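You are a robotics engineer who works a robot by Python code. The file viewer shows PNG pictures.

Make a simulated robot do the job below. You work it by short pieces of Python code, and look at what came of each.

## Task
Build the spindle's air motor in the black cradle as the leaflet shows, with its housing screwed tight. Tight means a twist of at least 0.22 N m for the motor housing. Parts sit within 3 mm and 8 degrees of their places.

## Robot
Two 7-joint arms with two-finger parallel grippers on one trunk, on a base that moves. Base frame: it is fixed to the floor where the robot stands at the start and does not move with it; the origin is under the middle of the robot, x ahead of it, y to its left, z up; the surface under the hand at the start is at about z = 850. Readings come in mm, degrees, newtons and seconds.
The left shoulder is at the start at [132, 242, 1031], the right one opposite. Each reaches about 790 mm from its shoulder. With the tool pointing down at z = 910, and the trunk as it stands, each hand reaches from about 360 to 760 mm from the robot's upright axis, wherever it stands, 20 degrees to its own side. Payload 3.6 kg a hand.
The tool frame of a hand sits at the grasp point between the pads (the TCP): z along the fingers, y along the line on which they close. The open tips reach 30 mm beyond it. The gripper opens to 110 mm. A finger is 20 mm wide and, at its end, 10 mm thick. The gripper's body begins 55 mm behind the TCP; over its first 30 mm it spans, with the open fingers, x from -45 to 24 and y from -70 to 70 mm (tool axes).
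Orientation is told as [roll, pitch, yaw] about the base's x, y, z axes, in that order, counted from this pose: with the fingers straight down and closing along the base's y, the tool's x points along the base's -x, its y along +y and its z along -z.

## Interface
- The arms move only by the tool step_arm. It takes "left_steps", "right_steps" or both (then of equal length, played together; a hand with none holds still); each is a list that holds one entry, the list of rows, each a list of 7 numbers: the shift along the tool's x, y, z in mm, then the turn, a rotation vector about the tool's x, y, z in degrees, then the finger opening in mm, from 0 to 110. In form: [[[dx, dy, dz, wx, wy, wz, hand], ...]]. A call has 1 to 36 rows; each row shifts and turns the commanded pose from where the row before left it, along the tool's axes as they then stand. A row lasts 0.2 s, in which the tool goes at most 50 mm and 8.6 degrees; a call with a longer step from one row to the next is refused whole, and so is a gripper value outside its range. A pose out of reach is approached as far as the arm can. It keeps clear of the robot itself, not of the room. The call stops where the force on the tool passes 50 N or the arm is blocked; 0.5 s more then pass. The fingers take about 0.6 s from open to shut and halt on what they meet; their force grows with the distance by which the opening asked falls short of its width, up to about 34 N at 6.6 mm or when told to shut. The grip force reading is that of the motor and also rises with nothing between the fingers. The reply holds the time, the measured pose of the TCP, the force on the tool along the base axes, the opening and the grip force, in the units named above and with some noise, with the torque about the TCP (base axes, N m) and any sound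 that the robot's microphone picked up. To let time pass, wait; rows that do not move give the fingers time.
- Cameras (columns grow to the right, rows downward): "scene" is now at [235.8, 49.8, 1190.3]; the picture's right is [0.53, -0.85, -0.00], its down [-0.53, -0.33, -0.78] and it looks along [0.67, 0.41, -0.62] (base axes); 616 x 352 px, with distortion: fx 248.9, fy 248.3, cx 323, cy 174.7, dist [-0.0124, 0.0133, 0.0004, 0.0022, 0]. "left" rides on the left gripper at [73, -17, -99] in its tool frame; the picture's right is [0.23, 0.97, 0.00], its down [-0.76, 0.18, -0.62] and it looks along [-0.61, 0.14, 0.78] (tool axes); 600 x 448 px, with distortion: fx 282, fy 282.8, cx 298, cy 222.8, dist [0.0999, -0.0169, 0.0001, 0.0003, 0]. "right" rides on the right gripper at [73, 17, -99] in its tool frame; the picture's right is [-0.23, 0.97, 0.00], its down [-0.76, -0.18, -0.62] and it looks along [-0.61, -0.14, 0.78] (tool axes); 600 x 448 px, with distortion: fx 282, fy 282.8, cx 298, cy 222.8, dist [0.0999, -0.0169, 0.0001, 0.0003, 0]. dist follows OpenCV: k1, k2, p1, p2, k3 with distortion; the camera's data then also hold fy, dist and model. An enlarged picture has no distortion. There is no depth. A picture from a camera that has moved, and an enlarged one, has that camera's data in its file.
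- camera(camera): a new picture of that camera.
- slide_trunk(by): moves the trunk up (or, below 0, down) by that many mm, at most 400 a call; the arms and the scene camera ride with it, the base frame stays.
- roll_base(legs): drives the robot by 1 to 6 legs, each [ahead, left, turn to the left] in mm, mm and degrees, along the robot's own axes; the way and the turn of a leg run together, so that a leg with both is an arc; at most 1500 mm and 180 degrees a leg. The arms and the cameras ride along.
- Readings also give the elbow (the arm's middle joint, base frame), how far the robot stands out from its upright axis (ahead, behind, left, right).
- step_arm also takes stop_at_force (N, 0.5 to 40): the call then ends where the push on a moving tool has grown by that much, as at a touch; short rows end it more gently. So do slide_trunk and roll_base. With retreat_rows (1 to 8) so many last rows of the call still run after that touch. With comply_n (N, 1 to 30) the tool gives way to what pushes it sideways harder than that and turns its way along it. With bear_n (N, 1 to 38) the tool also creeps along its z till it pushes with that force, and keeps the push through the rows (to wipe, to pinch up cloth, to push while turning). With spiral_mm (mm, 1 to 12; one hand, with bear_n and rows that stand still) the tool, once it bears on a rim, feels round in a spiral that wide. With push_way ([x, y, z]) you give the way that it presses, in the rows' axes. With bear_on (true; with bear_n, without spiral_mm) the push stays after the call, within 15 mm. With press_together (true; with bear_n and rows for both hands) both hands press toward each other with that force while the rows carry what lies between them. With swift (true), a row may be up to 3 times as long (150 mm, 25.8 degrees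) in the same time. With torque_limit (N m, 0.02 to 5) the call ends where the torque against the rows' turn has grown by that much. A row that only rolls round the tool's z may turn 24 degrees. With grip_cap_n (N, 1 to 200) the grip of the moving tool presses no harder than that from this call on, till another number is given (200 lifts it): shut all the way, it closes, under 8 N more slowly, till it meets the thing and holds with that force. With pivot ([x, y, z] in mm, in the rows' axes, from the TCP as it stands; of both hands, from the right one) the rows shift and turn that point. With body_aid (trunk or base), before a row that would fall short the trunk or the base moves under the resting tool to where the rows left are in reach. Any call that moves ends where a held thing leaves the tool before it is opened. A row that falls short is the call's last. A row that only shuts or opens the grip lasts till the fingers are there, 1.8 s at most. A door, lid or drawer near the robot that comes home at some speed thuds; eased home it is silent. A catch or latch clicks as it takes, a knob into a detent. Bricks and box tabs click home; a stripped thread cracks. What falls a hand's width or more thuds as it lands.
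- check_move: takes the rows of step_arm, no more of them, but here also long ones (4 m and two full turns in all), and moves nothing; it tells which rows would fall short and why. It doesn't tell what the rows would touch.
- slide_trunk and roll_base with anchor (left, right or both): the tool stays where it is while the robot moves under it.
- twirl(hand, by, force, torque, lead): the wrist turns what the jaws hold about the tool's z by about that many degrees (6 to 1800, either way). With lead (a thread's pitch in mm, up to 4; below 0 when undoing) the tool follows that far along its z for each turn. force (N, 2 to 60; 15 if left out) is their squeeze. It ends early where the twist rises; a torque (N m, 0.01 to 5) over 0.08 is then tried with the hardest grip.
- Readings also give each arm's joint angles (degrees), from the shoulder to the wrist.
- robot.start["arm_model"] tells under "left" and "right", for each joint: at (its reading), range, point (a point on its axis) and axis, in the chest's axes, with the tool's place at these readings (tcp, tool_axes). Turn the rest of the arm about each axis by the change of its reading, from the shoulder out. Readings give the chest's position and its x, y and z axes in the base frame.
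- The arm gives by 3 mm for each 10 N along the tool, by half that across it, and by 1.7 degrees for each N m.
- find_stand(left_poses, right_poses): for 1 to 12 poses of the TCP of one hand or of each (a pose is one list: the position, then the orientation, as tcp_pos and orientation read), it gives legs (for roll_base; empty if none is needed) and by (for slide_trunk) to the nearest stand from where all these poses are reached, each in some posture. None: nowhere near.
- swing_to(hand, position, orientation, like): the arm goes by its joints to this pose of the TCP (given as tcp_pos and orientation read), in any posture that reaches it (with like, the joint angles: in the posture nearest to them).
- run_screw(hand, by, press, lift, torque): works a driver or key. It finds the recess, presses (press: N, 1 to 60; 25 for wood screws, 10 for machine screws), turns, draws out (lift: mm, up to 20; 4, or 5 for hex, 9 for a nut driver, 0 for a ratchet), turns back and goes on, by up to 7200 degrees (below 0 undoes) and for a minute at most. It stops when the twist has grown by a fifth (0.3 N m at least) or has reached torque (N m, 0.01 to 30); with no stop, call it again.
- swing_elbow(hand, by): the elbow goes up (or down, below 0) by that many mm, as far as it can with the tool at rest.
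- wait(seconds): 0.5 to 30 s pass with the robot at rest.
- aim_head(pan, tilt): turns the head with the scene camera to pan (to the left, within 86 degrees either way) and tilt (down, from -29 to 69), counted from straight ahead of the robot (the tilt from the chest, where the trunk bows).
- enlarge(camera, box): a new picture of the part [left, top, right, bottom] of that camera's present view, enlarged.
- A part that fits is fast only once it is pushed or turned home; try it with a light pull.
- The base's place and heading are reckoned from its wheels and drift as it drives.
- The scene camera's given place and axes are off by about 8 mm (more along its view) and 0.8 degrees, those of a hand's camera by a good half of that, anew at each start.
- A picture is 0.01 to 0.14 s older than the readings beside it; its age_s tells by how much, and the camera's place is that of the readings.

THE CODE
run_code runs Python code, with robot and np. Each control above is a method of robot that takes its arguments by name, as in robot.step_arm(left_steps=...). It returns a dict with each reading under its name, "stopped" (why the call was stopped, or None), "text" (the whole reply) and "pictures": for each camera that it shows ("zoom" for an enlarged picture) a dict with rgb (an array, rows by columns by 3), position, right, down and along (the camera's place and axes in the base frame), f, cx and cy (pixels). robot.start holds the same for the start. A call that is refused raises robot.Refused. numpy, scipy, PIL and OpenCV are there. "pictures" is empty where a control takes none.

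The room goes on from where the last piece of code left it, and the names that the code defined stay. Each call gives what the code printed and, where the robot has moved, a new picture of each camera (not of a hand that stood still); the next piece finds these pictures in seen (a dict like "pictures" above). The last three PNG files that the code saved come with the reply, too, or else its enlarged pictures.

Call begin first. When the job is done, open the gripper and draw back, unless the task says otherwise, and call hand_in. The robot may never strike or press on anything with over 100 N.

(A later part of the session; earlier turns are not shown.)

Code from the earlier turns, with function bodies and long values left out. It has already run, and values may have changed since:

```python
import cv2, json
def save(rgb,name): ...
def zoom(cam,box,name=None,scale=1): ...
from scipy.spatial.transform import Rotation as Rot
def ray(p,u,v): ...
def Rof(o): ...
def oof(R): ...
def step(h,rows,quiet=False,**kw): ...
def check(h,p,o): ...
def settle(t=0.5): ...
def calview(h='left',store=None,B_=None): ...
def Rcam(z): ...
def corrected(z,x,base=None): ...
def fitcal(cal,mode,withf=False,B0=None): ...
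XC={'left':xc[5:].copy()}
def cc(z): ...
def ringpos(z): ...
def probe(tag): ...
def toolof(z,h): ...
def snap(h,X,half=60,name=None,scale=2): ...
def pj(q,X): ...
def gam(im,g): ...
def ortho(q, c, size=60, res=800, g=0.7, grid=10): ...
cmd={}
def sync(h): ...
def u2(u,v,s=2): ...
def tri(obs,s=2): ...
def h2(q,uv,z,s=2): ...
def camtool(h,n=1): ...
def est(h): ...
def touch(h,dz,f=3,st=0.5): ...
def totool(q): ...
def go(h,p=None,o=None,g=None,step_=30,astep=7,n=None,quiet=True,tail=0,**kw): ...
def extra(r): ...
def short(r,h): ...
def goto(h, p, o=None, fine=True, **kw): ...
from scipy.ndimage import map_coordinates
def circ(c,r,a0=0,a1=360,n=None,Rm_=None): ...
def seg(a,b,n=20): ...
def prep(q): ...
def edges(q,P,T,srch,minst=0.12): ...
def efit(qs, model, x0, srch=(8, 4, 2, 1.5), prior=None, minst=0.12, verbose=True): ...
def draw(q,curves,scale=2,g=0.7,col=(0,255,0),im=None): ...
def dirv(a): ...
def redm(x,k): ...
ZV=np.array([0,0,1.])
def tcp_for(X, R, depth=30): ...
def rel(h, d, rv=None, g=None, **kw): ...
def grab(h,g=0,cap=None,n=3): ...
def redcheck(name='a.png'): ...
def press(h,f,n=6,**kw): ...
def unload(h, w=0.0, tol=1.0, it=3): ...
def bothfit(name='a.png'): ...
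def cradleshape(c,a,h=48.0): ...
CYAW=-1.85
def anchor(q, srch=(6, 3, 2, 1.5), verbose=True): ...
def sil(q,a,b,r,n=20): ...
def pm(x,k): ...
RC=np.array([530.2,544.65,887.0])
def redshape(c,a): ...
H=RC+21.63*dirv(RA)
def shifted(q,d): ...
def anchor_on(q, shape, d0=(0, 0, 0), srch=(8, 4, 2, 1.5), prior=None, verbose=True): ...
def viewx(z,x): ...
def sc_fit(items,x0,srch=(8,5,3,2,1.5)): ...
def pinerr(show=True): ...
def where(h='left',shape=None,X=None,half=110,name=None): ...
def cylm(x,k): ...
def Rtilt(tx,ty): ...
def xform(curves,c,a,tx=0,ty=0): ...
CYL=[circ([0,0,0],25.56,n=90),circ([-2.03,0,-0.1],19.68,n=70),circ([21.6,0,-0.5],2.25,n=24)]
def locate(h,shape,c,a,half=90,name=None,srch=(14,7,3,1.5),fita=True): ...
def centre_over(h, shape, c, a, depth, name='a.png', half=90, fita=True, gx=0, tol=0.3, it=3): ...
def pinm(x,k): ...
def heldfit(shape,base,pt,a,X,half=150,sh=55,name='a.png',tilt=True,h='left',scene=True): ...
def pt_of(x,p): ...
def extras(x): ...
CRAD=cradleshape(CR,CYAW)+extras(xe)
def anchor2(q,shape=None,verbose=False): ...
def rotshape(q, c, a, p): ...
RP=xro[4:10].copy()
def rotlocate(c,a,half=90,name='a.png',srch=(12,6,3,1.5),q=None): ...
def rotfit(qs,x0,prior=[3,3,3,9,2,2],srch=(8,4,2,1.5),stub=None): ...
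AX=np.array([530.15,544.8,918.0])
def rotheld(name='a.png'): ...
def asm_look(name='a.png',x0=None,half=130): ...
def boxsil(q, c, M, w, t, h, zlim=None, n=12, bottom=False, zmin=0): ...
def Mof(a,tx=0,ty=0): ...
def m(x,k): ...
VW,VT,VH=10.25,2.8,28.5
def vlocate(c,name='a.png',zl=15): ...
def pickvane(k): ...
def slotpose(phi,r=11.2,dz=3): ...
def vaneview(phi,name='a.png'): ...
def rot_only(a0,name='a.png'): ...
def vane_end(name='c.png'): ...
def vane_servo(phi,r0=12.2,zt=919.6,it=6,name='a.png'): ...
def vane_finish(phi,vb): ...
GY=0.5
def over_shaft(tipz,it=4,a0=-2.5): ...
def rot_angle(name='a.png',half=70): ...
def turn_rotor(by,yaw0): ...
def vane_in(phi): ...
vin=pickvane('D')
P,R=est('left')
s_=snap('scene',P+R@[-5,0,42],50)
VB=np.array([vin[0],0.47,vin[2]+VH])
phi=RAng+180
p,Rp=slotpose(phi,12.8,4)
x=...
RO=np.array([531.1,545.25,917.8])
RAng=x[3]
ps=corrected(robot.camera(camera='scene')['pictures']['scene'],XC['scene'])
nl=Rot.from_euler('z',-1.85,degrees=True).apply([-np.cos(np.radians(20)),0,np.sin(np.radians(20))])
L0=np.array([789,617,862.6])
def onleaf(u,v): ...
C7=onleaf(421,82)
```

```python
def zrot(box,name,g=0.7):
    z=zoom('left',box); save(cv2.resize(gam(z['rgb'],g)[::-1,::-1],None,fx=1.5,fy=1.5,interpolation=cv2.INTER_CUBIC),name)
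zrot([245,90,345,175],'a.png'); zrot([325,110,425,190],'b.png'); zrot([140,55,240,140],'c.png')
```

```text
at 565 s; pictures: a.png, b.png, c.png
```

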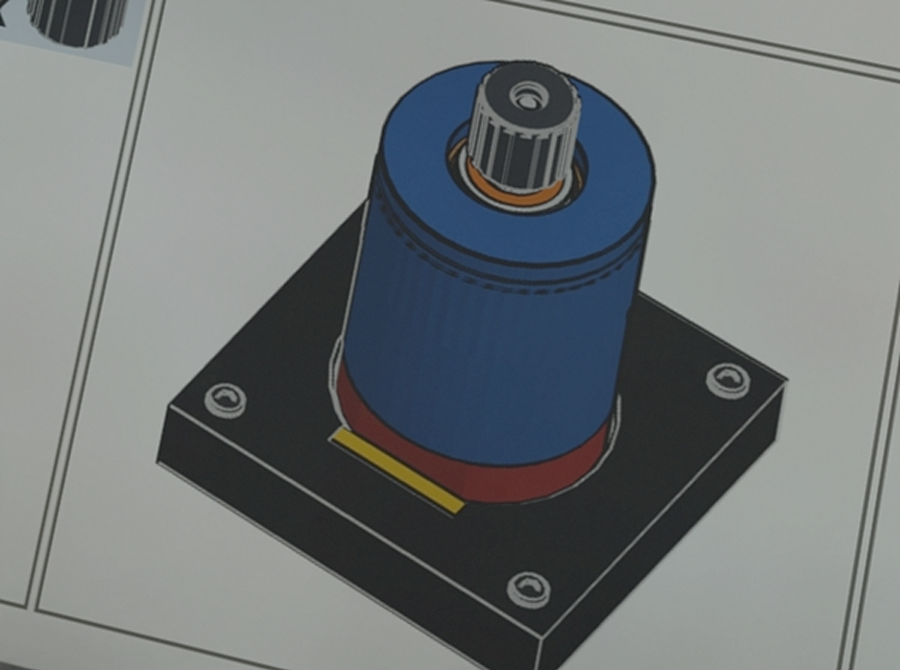

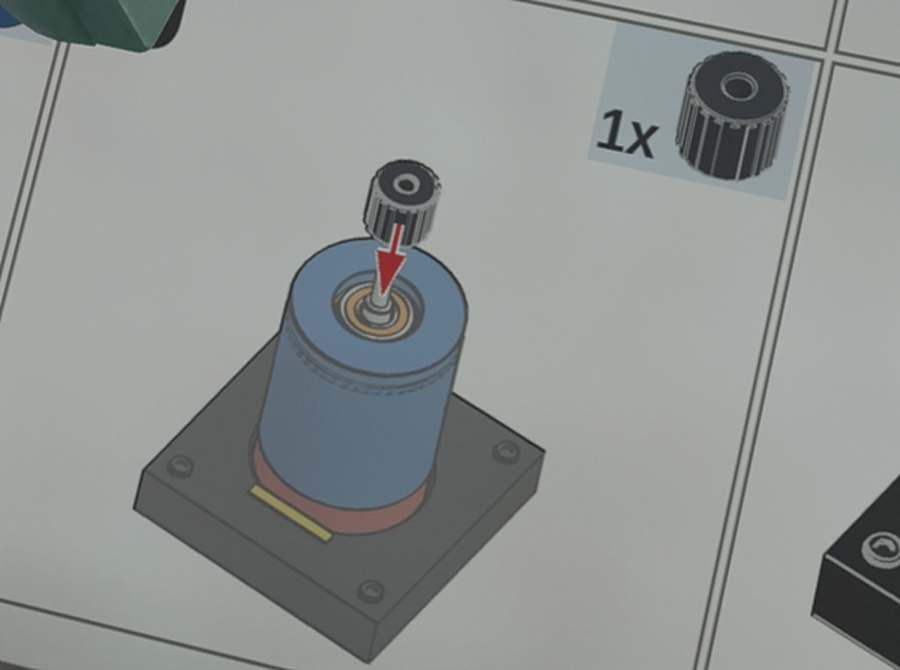

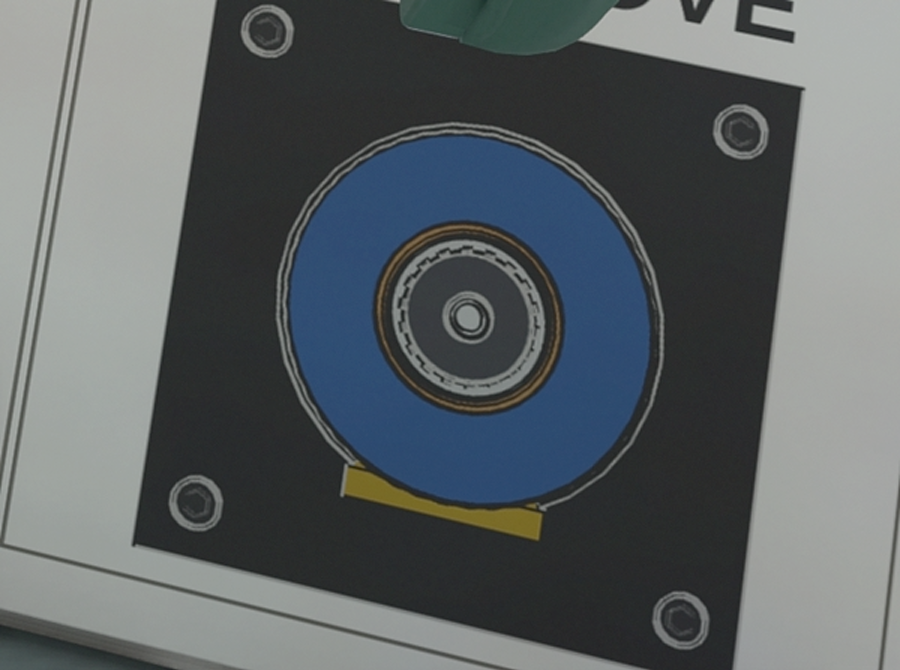

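```python
go('left',[600,520,1030],[0,0,-60],g=22,step_=20); go('left',[535,545,1010],[0,0,-175],step_=15)
Rg=Rof([0,0,-182]); goto('left',RO+ZV*44-Rg@[0,GY,30],Rg,step_=8)
x=over_shaft(941.5,it=4,a0=RAng); a_before=x[3]
step('left',[[0,0,0,0,0,0,12]]*2,quiet=True)
grab('left',0,cap=200); r=settle(); print(r['left_mean force'])
rel('left',[0,0,0.25*(r['left_mean force'][2]+0.5)])
for part in range(4):
    r=step('left',[[0,0,0,0,0,-(180+CYAW-a_before)/4/15,0]]*15,pivot=[0,GY,0],torque_limit=0.12)
    if r['stopped']: break
r=settle(); print(r['left_mean force'],r['left_moment'])
step('left',[[0,0,0,0,0,0,22]]*3,quiet=True); settle(); cmd['left']=est('left')
rel('left',[-12,0,26],step_=5,g=60) if False else None
rel('left',[0,0,20],step_=5); rel('left',[-12,0,5],g=60); settle()
x,z=rot_angle('a.png',60)
```

```text
fit [530.65 545.14 917.74  -3.83] n 219 / 232 med 0.3
 e [ -1.86   0.32 -19.52]
fit [530.45 545.18 917.8   -3.82] n 205 / 232 med 0.32
 e [0.04 0.7  0.03]
fit [530.48 545.05 917.74  -3.73] n 206 / 232 med 0.27
 e [-0.02 -0.24  0.42]
left t 579.2 pos [530.6, 546.8, 970.9] ori [-0.3, 0.1, 178.0] F [-0.6, -0.7, -0.5] M [-0.08, 0.0, 0.0] w 5.1 gf 34.1 stopped: None
[-0.81, -1.22, 0.11]
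left t 583.5 pos [530.3, 547.2, 971.5] ori [0.1, 0.0, -136.7] F [-1.1, -1.7, 0.6] M [-0.17, 0.03, 0.01] w 5.1 gf 33.2 stopped: None
left t 586.7 pos [529.9, 546.2, 973.2] ori [0.4, 0.4, -91.4] F [-0.7, 1.3, 0.5] M [-0.01, 0.0, 0.02] w 5.1 gf 34.3 stopped: None
left t 590.0 pos [532.1, 546.3, 972.9] ori [0.1, 0.3, -45.9] F [-0.8, 0.3, 0.8] M [0.01, 0.11, 0.0] w 5.1 gf 34.2 stopped: None
left t 593.5 pos [530.3, 544.6, 972.8] ori [0.4, -0.1, -0.3] F [-0.4, 0.1, 0.0] M [-0.11, 0.06, 0.03] w 5.1 gf 33.7 stopped: None
[-0.81, -0.37, -0.01] [-0.02, 0.07, 0.02]
fit [531.17 545.72 917.8   -3.07] n 215 / 232 med 0.29
vanes near [86, 176, 266]
at 598 s; pictures: scene, left, a.png
```

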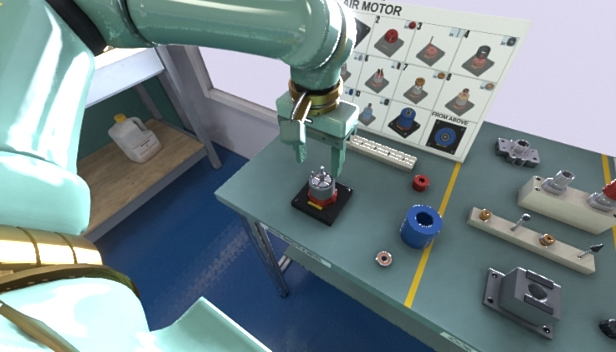

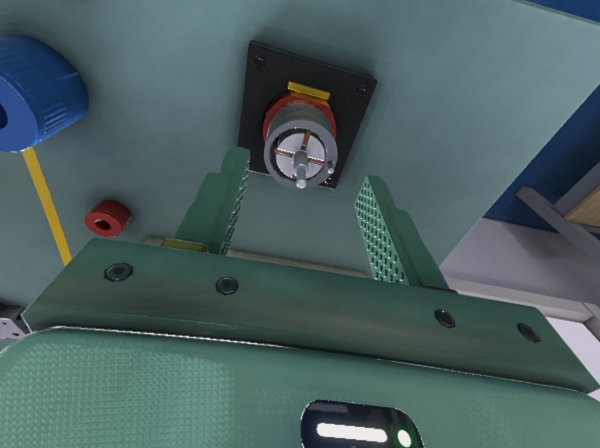

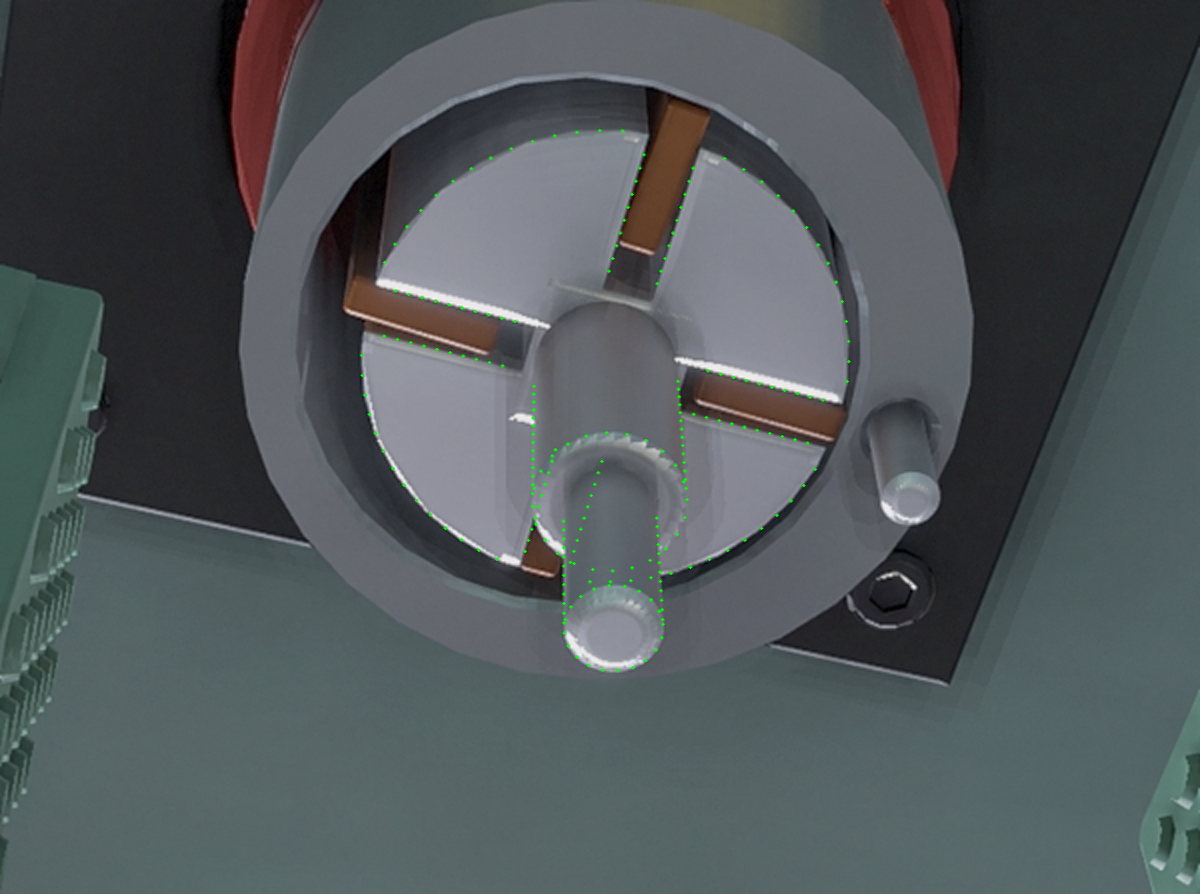

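```python
RAng=x[3]
def vanes_measure(name='a.png',a0=None,half=55,verbose=True):
    global RO,RAng
    z=snap('left',RO+[0,0,4],half)
    im=cv2.GaussianBlur(z['rgb'].astype(np.float32),(0,0),0.7); brn=(im[...,0]-im[...,2])/(im.sum(2)+5)
    xc_=efit([z],lambda x,k:xform(CYL[:2],x[:3],87),RO+[-.3,0,.3],srch=(16,8,4,2,1.5),verbose=False)
    c0=xc_+[0,0,-0.3]
    aa=np.arange(0,360,1.)
    sc=np.array([np.mean(map_coordinates(brn,pj(z,[c0+dirv(a)*r for r in(10,12,14,16)])[:,::-1].T,order=1)>0.12) for a in aa])
    a0=np.degrees(np.angle(np.sum(sc*np.exp(4j*np.radians(aa)))))/4
    x=efit([z],lambda x,k:rotshape(z,x[:3],x[3],RP),np.r_[c0,a0],srch=(5,3,1.5),prior=[.5,.5,.3,9],verbose=False)
    out=[];L=[]
    for k in range(4):
        a=x[3]+90*k; rr=np.arange(4,23,0.05); c=x[:3]-[0,0,0.3]
        pr=np.mean([map_coordinates(brn,pj(z,c+rr[:,None]*dirv(a)+dirv(a+90)*t)[:,::-1].T,order=1) for t in(-.5,0,.5)],0)
        on=rr[pr>0.5*np.median(pr[(rr>10)&(rr<16)])]
        out.append((round(a%360),round(on.min(),1),round(on.max(),1)) if len(on) else (round(a%360),None,None))
        if len(on): L+=[seg(c+dirv(a)*r-dirv(a+90),c+dirv(a)*r+dirv(a+90),4) for r in(on.min(),on.max())]
    if verbose: print('rotor',round(x[3],1),'off cyl',(x[:3]-xc_).round(2),'vanes (angle, inner, outer)',[(a,float(i),float(o)) for a,i,o in out])
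    if name: save(draw(z,L),name)
    RAng=x[3]; return out,z
def topview(yaw=-60):
    Rg=Rof([0,0,yaw]); go('left',np.r_[RO[:2],1000]-Rg@[45,-12,0],Rg,g=80,step_=15); settle()
topview(); out,z=vanes_measure()
```

```text
rotor -3.0 off cyl [ 0.37 -0.03 -0.11] vanes (angle, inner, outer) [(357, 8.2, 17.5), (87, 6.9, 17.5), (177, 8.9, 19.5), (267, 7.6, 18.6)]
at 601 s; pictures: scene, left, a.png
```

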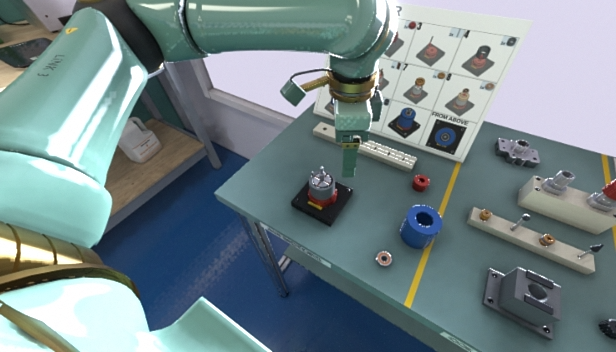

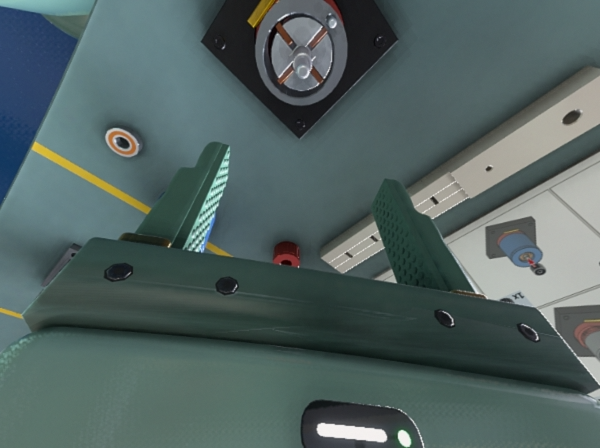

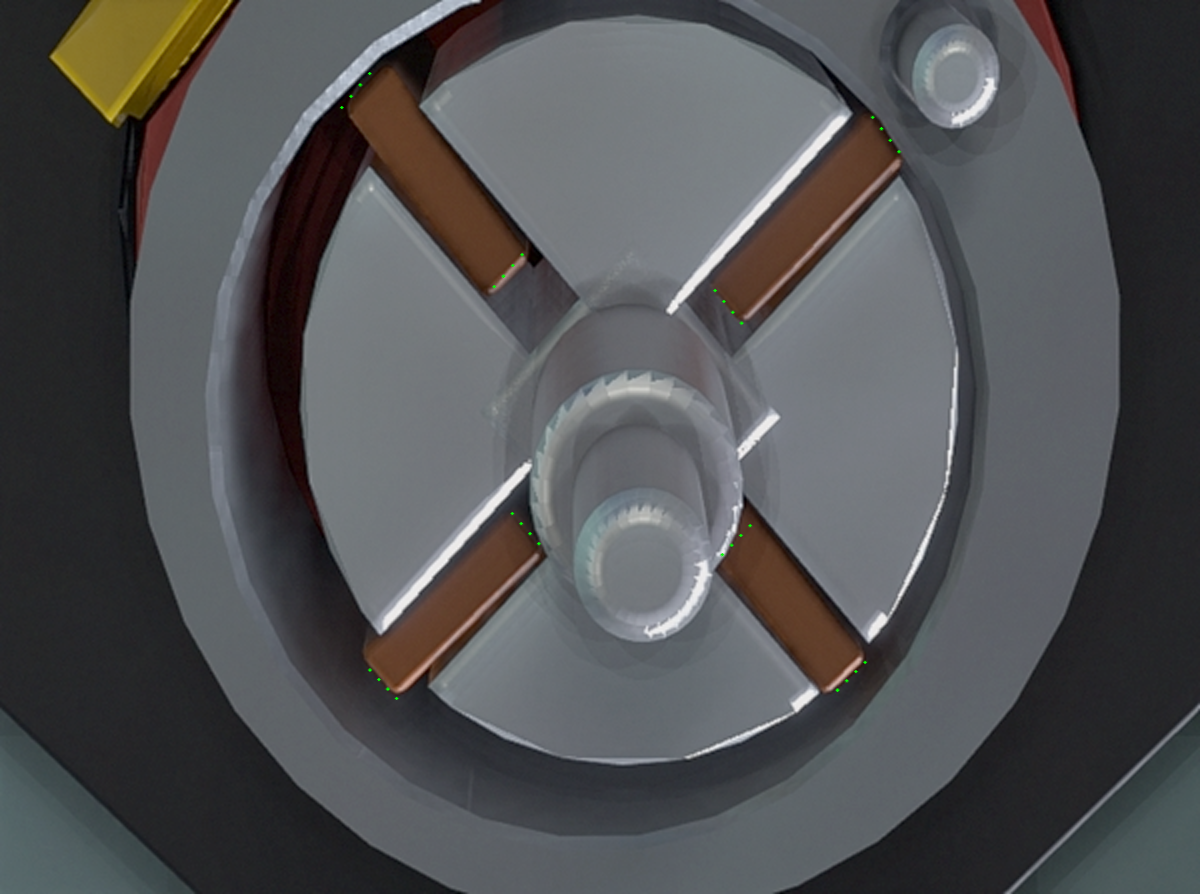

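```python
def spin(by,yaw0,dps=3.0,lift=0.0):
    Rg=Rof([0,0,yaw0]); p,Rc=cmd['left']
    go('left',[p[0],p[1],max(p[2],995)]); go('left',RO+ZV*44-Rg@[0,GY,30],Rg,g=22,step_=10); settle(); cmd['left']=est('left')
    x=over_shaft(941.5,it=5,a0=RAng)
    step('left',[[0,0,0,0,0,0,12]]*2,quiet=True)
    step('left',[[0,0,0,0,0,0,0]]*3,quiet=True); r=settle()
    rel('left',[0,0,0.25*(r['left_mean force'][2]+0.5)+lift])
    n=int(np.ceil(abs(by)/dps)); r=step('left',[[0,0,0,0,0,-by/n,0]]*n,torque_limit=0.12,quiet=True); r=settle(); print(r['left_mean force'],r['left_moment'])
    step('left',[[0,0,0,0,0,0,22]]*3,quiet=True); settle(); cmd['left']=est('left')
    rel('left',[0,0,26],step_=5)
spin(-89,-2); topview(); out,z=vanes_measure()
```

```text
fit [531.06 545.65 917.71  -3.13] n 214 / 232 med 0.27
 e [  0.54  -0.17 -19.76]
fit [531.11 545.68 917.71  -3.13] n 209 / 232 med 0.28
 e [-0.87  0.26 -0.18]
fit [531.06 545.66 917.84  -3.09] n 203 / 232 med 0.29
 e [-0.92 -0.66  0.28]
fit [531.09 545.88 917.72  -3.04] n 209 / 232 med 0.32
 e [ 0.46  0.38 -0.34]
fit [531.1  545.88 917.68  -3.04] n 208 / 232 med 0.3
 e [ 0.45  0.36 -0.29]
[-1.08, 0.37, 1.22] [0.02, 0.07, 0.0]
rotor -1.6 off cyl [ 0.34  0.04 -0.16] vanes (angle, inner, outer) [(358, 8.1, 18.6), (88, 6.8, 17.5), (178, 9.5, 19.7), (268, 8.3, 19.4)]
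at 624 s; pictures: scene, a.png
```

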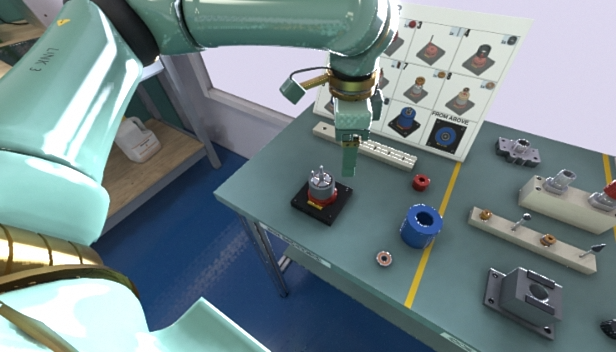

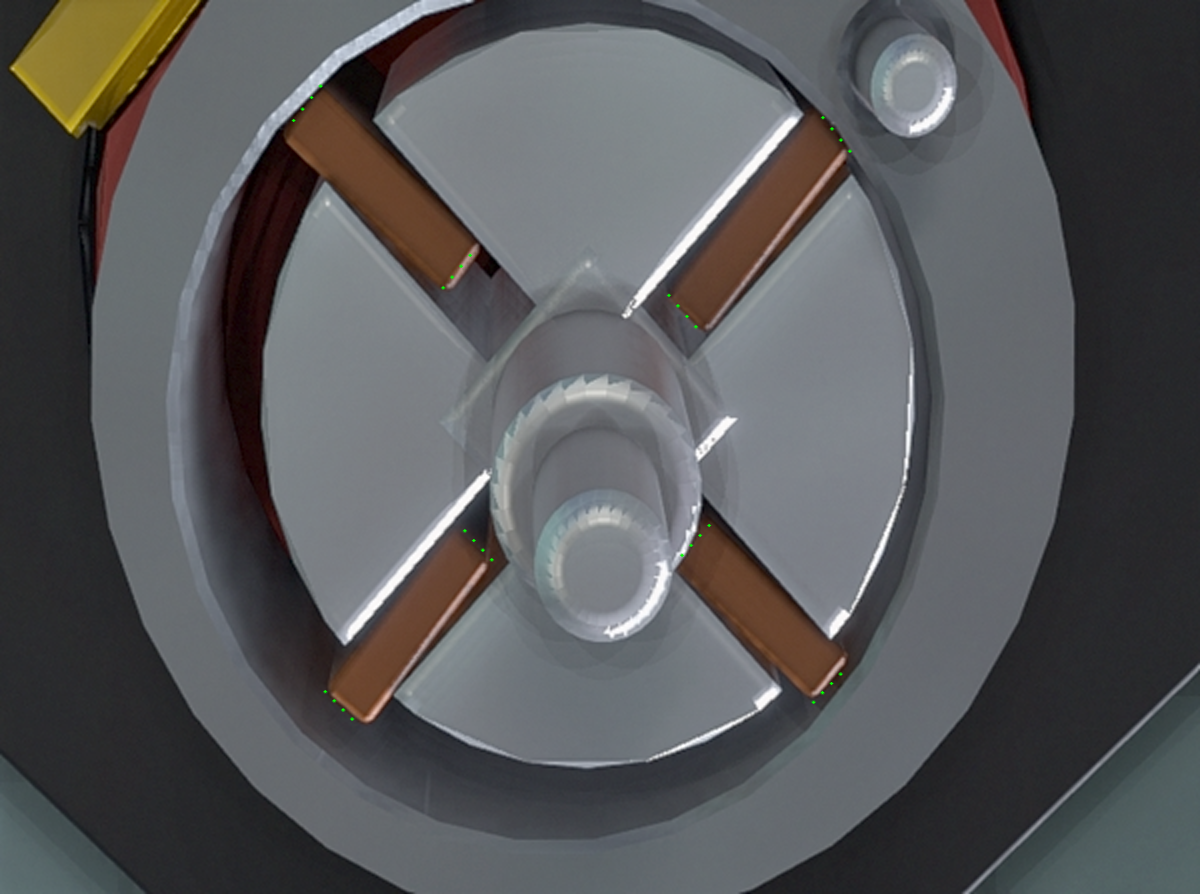

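```python
def spin(by,yaw0,dps=3.0,bias=(0,0,0)):
    Rg=Rof([0,0,yaw0]); p,Rc=cmd['left']
    go('left',[p[0],p[1],max(p[2],995)])
    y=oof(Rc)[2]; y=y-360 if y>85 else y
    if abs(y-yaw0)>170: go('left',None,[0,0,(y+yaw0)/2])
    go('left',RO+ZV*44-Rg@[0,GY,30],Rg,g=22,step_=10); settle(); cmd['left']=est('left'); go('left',None,Rg); settle()
    x=over_shaft(941.5,it=4,a0=RAng)
    step('left',[[0,0,0,0,0,0,12]]*2,quiet=True)
    step('left',[[0,0,0,0,0,0,0]]*3,quiet=True); r=settle()
    rel('left',np.array(bias)+[0,0,0.25*(r['left_mean force'][2]+0.5)]); r=settle(); print(r['left_mean force'])
    n=int(np.ceil(abs(by)/dps)); r=step('left',[[0,0,0,0,0,-by/n,0]]*n,torque_limit=0.2,quiet=True); r=settle(); print(r['left_mean force'],r['left_moment'])
    step('left',[[0,0,0,0,0,0,22]]*3,quiet=True); settle(); cmd['left']=est('left')
    rel('left',[0,0,26],step_=5)
spin(270,-212,dps=15,bias=(0,0.5,0)); go('left',None,[0,0,0]); topview(); out,z=vanes_measure()
```

```text
fit [530.27 545.53 917.61  -1.48] n 215 / 232 med 0.28
 e [ -0.3    1.14 -19.01]
fit [530.45 545.61 917.73  -1.56] n 199 / 232 med 0.35
 e [-0.72 -1.09 -0.02]
fit [530.18 545.6  917.63  -1.37] n 196 / 232 med 0.35
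 e [-0.83  0.26 -0.43]
fit [530.11 545.49 917.6   -1.33] n 195 / 232 med 0.33
 e [ 0.47 -0.31  0.28]
[0.59, -0.78, -0.15]
[0.06, 0.2, 1.19] [-0.06, 0.04, -0.01]
rotor -22.3 off cyl [-0.26 -0.42 -0.16] vanes (angle, inner, outer) [(338, 9.5, 19.9), (68, 7.4, 18.1), (158, 8.2, 18.7), (248, 7.9, 19.0)]
at 650 s; pictures: scene, a.png
```

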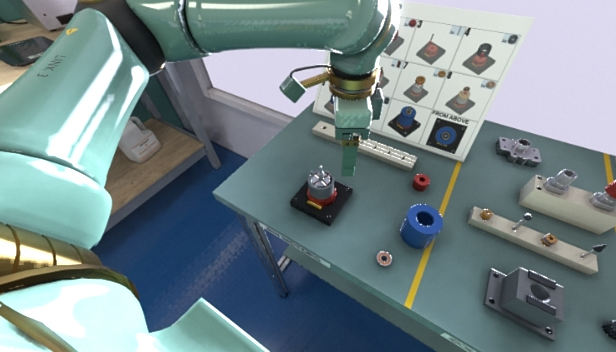

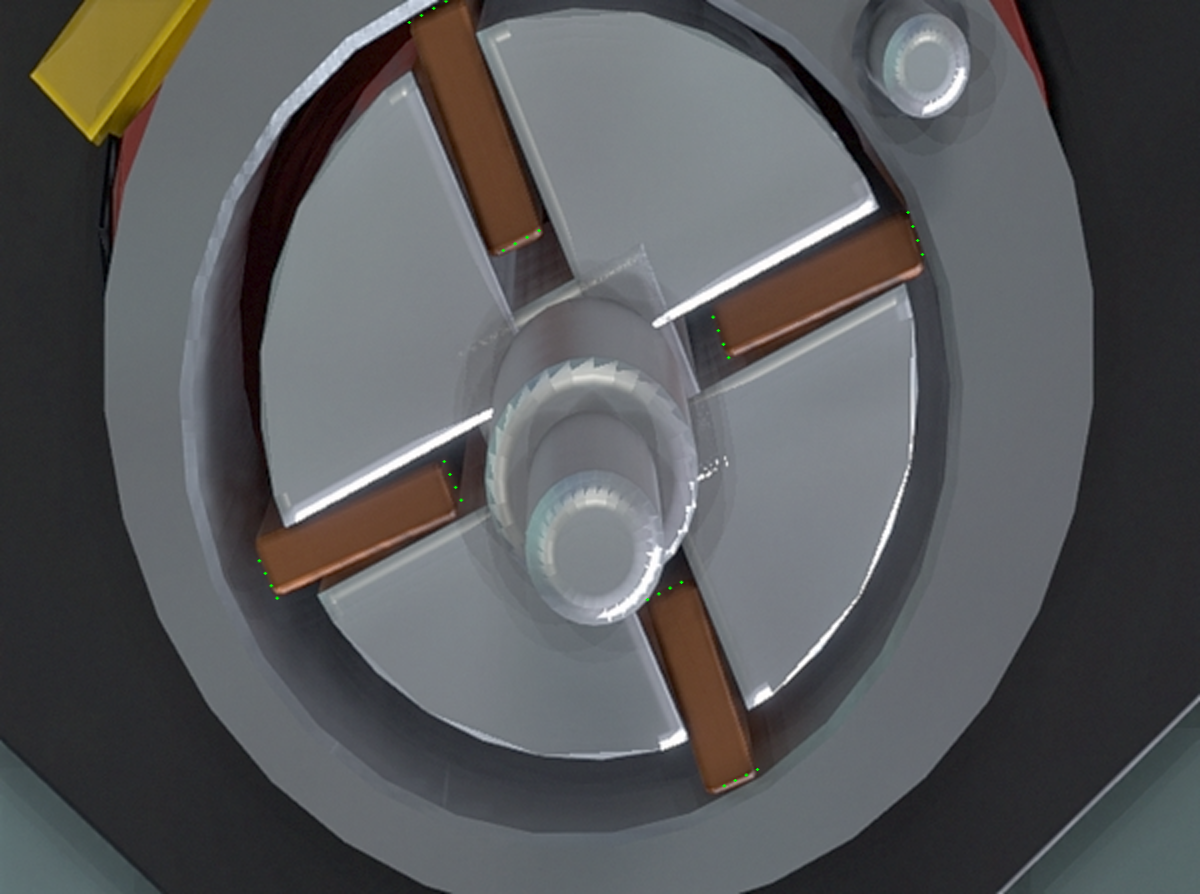

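```python
CYL2=CYL[:2]
Rg=Rof([0,0,-41]); AXc=np.array([530.6,545.5,918.1])
goto('left',tcp_for(AXc,Rg,70),Rg,g=70,step_=10)
q=anchor2(snap('left',AX+[0,0,-10],130),verbose=True); P,R=q['tool']
xc_=efit([q],lambda x,k:xform(CYL2,x[:3],87),AXc,srch=(6,3,1.5)); AXc=xc_.copy()
rel('left',AXc-(P+R@[0,GY,12]),step_=4,stop_at_force=4); settle()
for i in range(3):
    x,P,R,q=locate('left',CYL2,AXc,87,120,'a.png',fita=False,srch=(10,5,2.5,1.5))
    e=x[:3]-(P+R@[0,GY,12])
    if np.linalg.norm(e[:2])<0.5: break
    if i<2: rel('left',[e[0]*.85,e[1]*.85,0]); settle()
step('left',[[0,0,0,0,0,0,58]]*2,quiet=True)
grab('left',0); r=settle(); print(r['left_mean force'])
rel('left',[0,0,10],n=12,stop_at_force=6); r=settle(); print(r['left_mean force'])
s_=snap('scene',AX,50,'b.png')
```

```text
anchor [0.08 1.13 0.82] 117
fit [530.47 545.76 917.9 ] n 156 / 160 med 0.25
fit [533.2  544.35 916.86  87.  ] n 89 / 160 med 0.69
 tool [530.14 545.86 931.6 ] [  0.14  -0.12 -40.86] rel [-3.28  0.83 14.74]
fit [532.04 546.11 919.56  87.  ] n 147 / 160 med 0.37
 tool [532.72 544.91 930.3 ] [  0.11  -0.05 -40.85] rel [ 1.3   0.44 10.74]
fit [530.25 546.46 918.42  87.  ] n 151 / 160 med 0.35
 tool [530.83 546.22 929.8 ] [  0.15   0.04 -40.88] rel [ 0.59 -0.23 11.37]
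left t 660.8 pos [531.8, 545.9, 929.9] ori [-0.1, 0.0, -40.8] F [-0.5, -2.8, -0.4] M [-0.1, 0.01, 0.01] w 50.2 gf 33.7 stopped: None
[-0.62, -2.58, 0.18]
[-0.96, -0.91, -1.9]
at 664 s; pictures: scene, left, a.png, b.png
```

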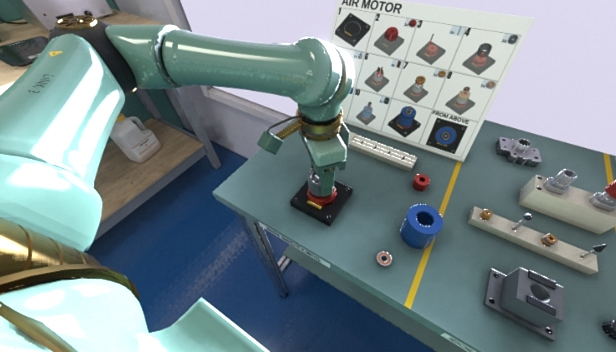

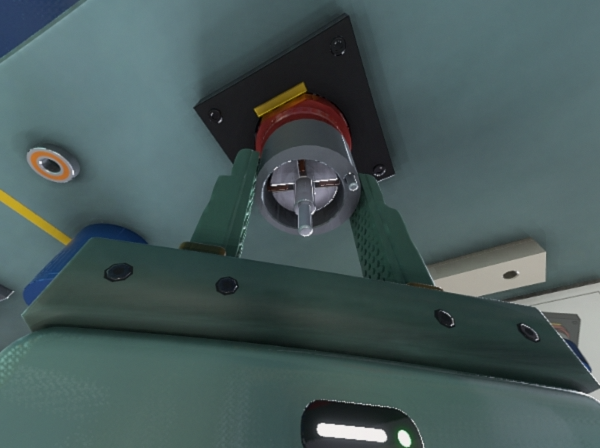

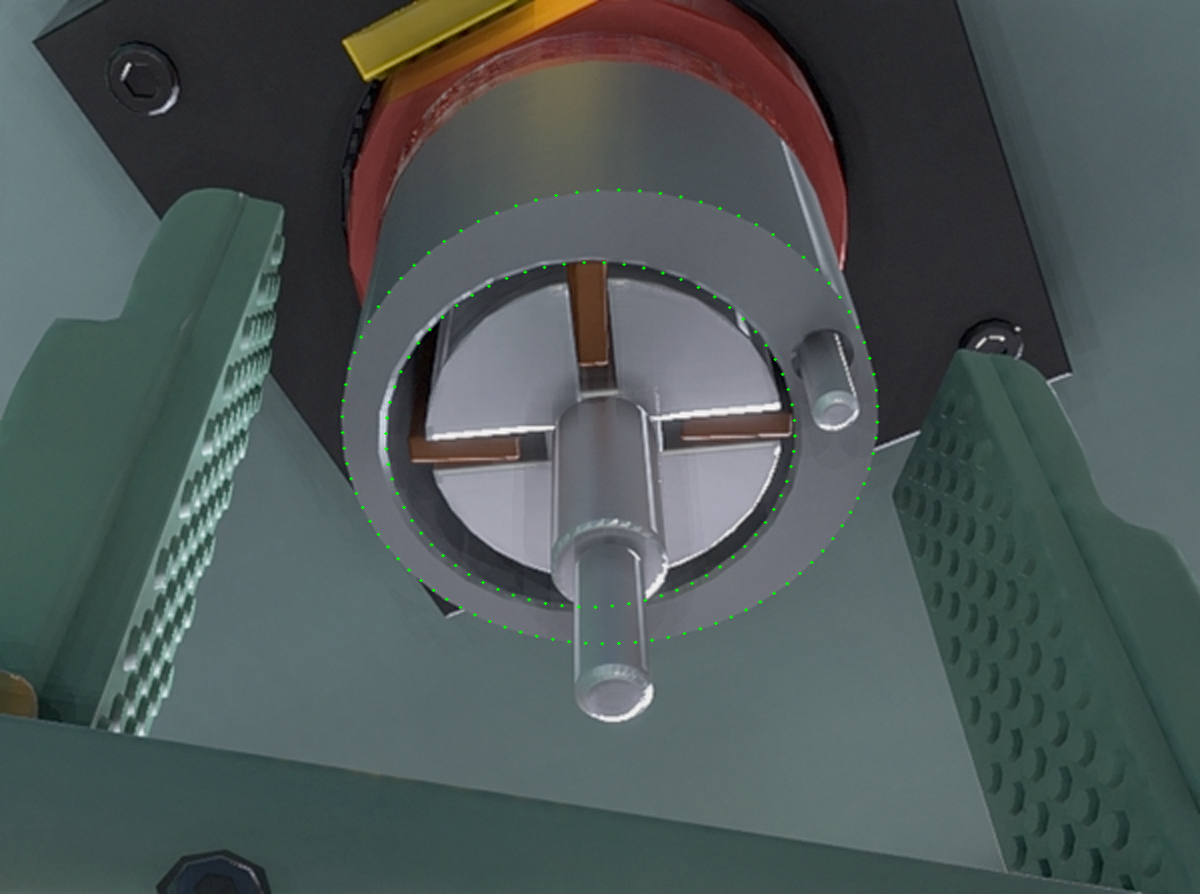

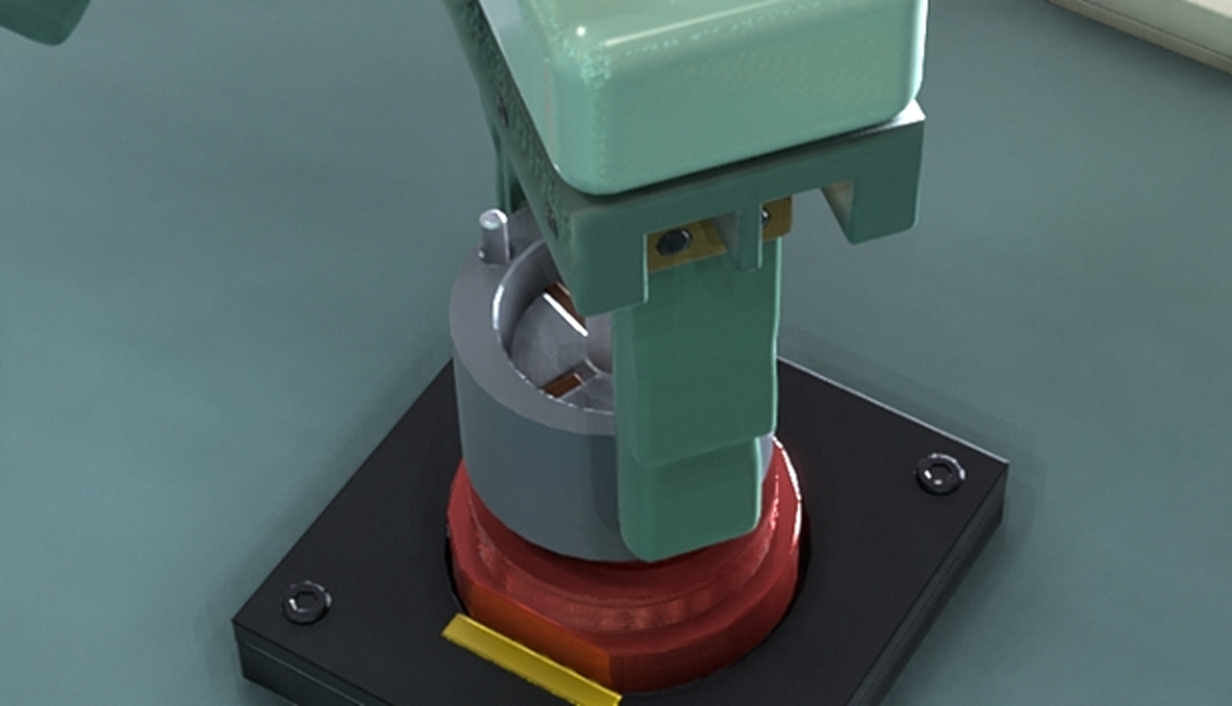

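```python
def pin_fit(q,s_,g0,verbose=True):
    qq=[q,s_]
    m=lambda x,k: sil(qq[k],x[:3]-ZV*7,x[:3]-ZV*1.5,2.0,10)+[circ(x[:3]-ZV*0.7,2.0,n=24)]
    x=efit(qq,m,g0,srch=(5,3,1.5),prior=[2,2,3],verbose=verbose); return x,m
x,qs=heldfit(CYL2,CRAD,[0.5,0.5,11.4],87,RC+[0,0,20],half=150,name=None)
xpn,m=pin_fit(qs[0],qs[1],pt_of(x,[21.6,0,11]))
print('cyl top',x[:3].round(2),'pin top',xpn.round(2))
save(np.hstack([draw(qs[0],xform(CYL2,x[:3],x[3])+m(xpn,0),3)[450:1050,600:1300],draw(qs[1],xform(CYL2,x[:3],x[3])+m(xpn,1),3)[250:850,550:1250]]),'a.png')
r=settle(); print(r['left_mean force'],r['left_moment'])
```

```text
fit [531.34 546.24 926.75  80.82  -0.31  -0.  ] n 153 / 160 med 0.24
fit [531.27 546.26 926.86  81.44  -0.22  -0.  ] n 255 / 320 med 0.29
 in tool [ 0.66  0.55 11.23] tool ori [ -0.03  -0.04 -40.87]
fit [536.37 567.95 934.72] n 57 / 88 med 0.66
cyl top [531.27 546.26 926.86] pin top [536.37 567.95 934.72]
[-0.7, -1.07, -1.75] [-0.04, 0.03, 0.01]
at 665 s; pictures: scene, a.png
```

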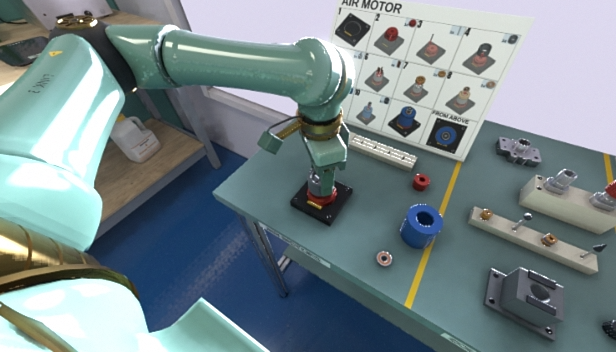

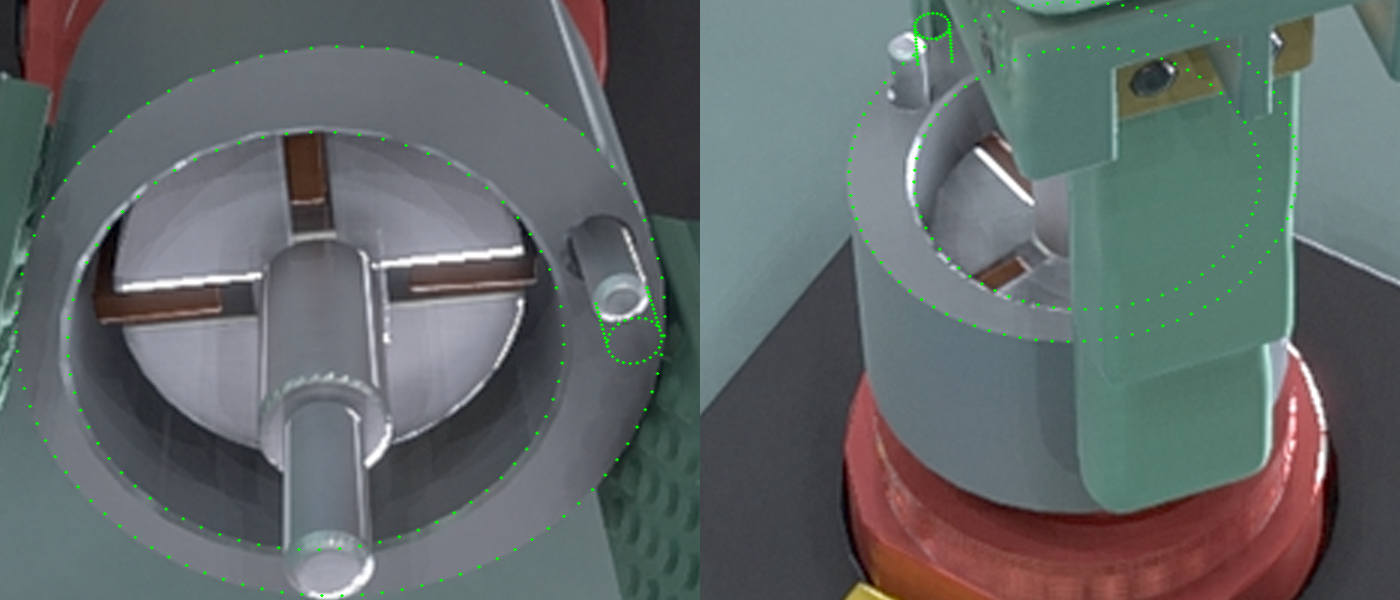

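```python
X,e=tri([(qs[0],(1222,746)),(qs[1],(754,297))],3); print(X,e)
xpn,m=pin_fit(qs[0],qs[1],X)
```

```text
[531.75 568.65 934.62] [0.19, 0.19]
fit [532.08 568.45 935.22] n 87 / 88 med 0.32
at 665 s; pictures: none, as the robot has not moved
```

```python
def cyl_state(name='a.png',pin=True):
    x,qs=heldfit(CYL2,CRAD,[0.62,0.55,11.25],87,RC+[0,0,20],half=150,name=None,scene=pin)
    r=settle(); print(' cyl top',x[:3].round(2),'F',r['left_mean force'],r['left_moment'])
    if name:
        z=snap('left',np.r_[H[:2],x[2]-15],80); s_=snap('scene',np.r_[AX[:2],x[2]-15],50)
        save(np.hstack([draw(z,[],1.5),draw(s_,[],1.9)[:670,200:1000]]),name)
    return x,qs
rel('left',[-0.7,-1.0,0]); settle(1.0)
x,qs=cyl_state()
```

```text
fit [530.86 545.35 927.49  80.8   -0.37  -0.06] n 155 / 160 med 0.22
fit [530.73 545.38 927.67  81.72  -0.17  -0.03] n 259 / 320 med 0.33
 in tool [ 0.67  0.57 11.24] tool ori [ -0.02  -0.02 -40.81]
 cyl top [530.73 545.38 927.67] F [-0.08, -0.34, -1.73] [-0.03, 0.01, 0.0]
at 667 s; pictures: scene, a.png
```

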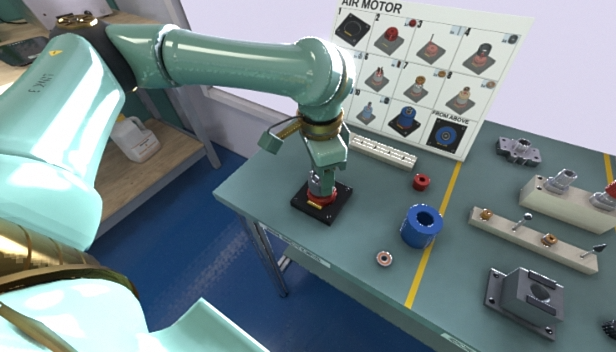

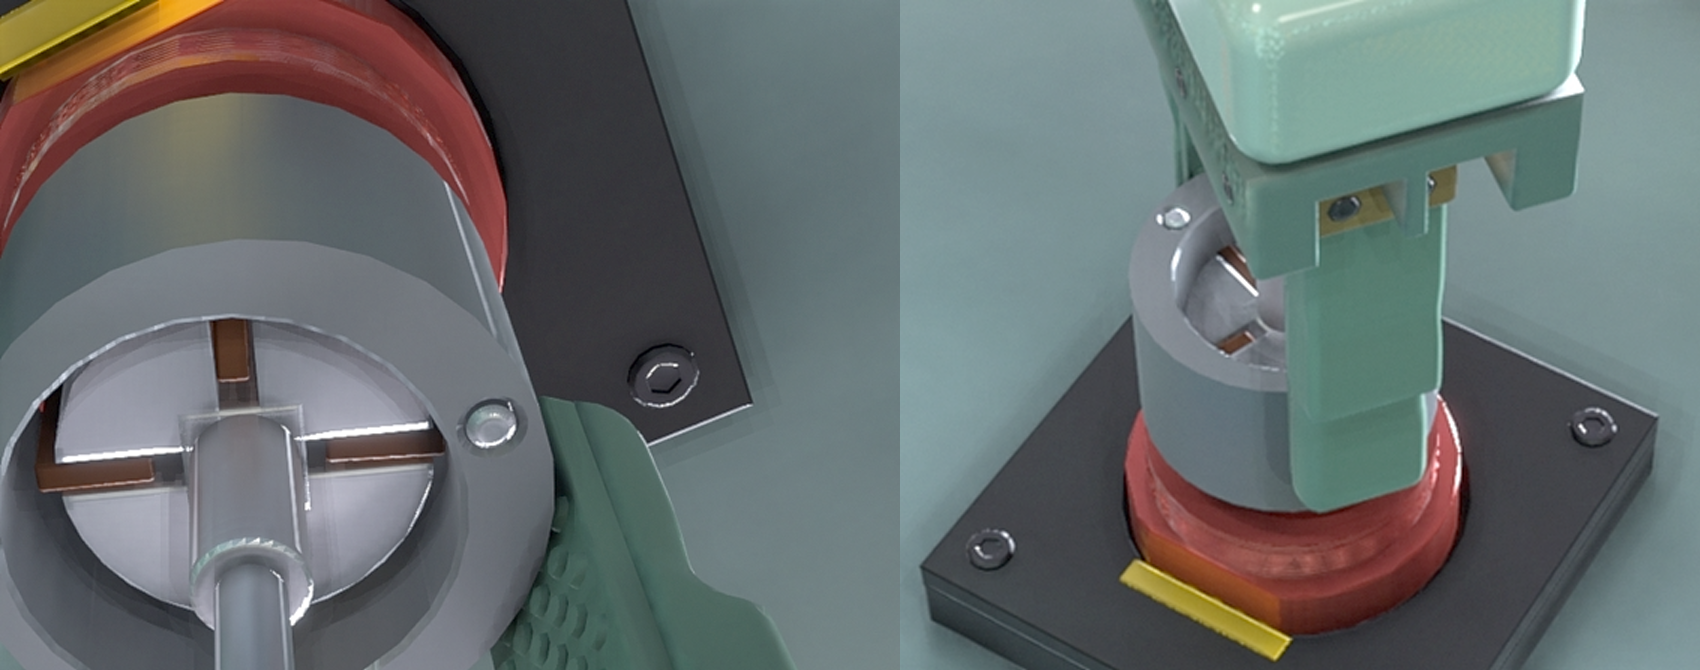

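```python
XY0=np.array([530.65,545.3])
for i in range(5):
    rel('left',[0,0,5.5],n=6,stop_at_force=4); settle()
    x,qs=cyl_state('a.png' if i==4 else None,pin=False)
    e=XY0-x[:2]
    if np.linalg.norm(e)>0.35 and i<4: rel('left',np.r_[e*0.7,0]); settle()
```

```text
fit [530.74 544.38 933.07  81.4   -0.28  -0.01] n 155 / 160 med 0.26
 in tool [ 0.58  0.6  11.36] tool ori [  0.02   0.04 -40.71]
 cyl top [530.74 544.38 933.07] F [0.04, 0.14, -2.0] [-0.04, -0.03, 0.01]
fit [530.64 546.08 937.43  81.13  -0.23   0.02] n 157 / 160 med 0.24
 in tool [ 0.59  0.58 11.34] tool ori [ -0.02   0.03 -40.81]
 cyl top [530.64 546.08 937.43] F [-0.31, 0.0, -1.81] [-0.02, 0.01, 0.01]
fit [530.61 545.29 943.83  81.59  -0.15   0.1 ] n 158 / 160 med 0.24
 in tool [ 0.67  0.57 11.24] tool ori [  0.06   0.02 -40.77]
 cyl top [530.61 545.29 943.83] F [-0.2, -0.02, -2.07] [-0.03, -0.01, 0.0]
fit [530.53 545.48 949.74  81.95  -0.18   0.18] n 159 / 160 med 0.25
 in tool [ 0.66  0.57 11.21] tool ori [  0.03   0.05 -40.75]
 cyl top [530.53 545.48 949.74] F [0.1, -0.35, -1.84] [-0.02, -0.04, 0.0]
fit [530.83 545.98 955.4   80.81  -0.26   0.04] n 158 / 160 med 0.25
 in tool [ 0.62  0.59 11.27] tool ori [  0.07  -0.   -40.73]
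 cyl top [530.83 545.98 955.4 ] F [0.2, 0.07, -1.76] [-0.01, 0.01, 0.0]
at 682 s; pictures: scene, left, a.png
```

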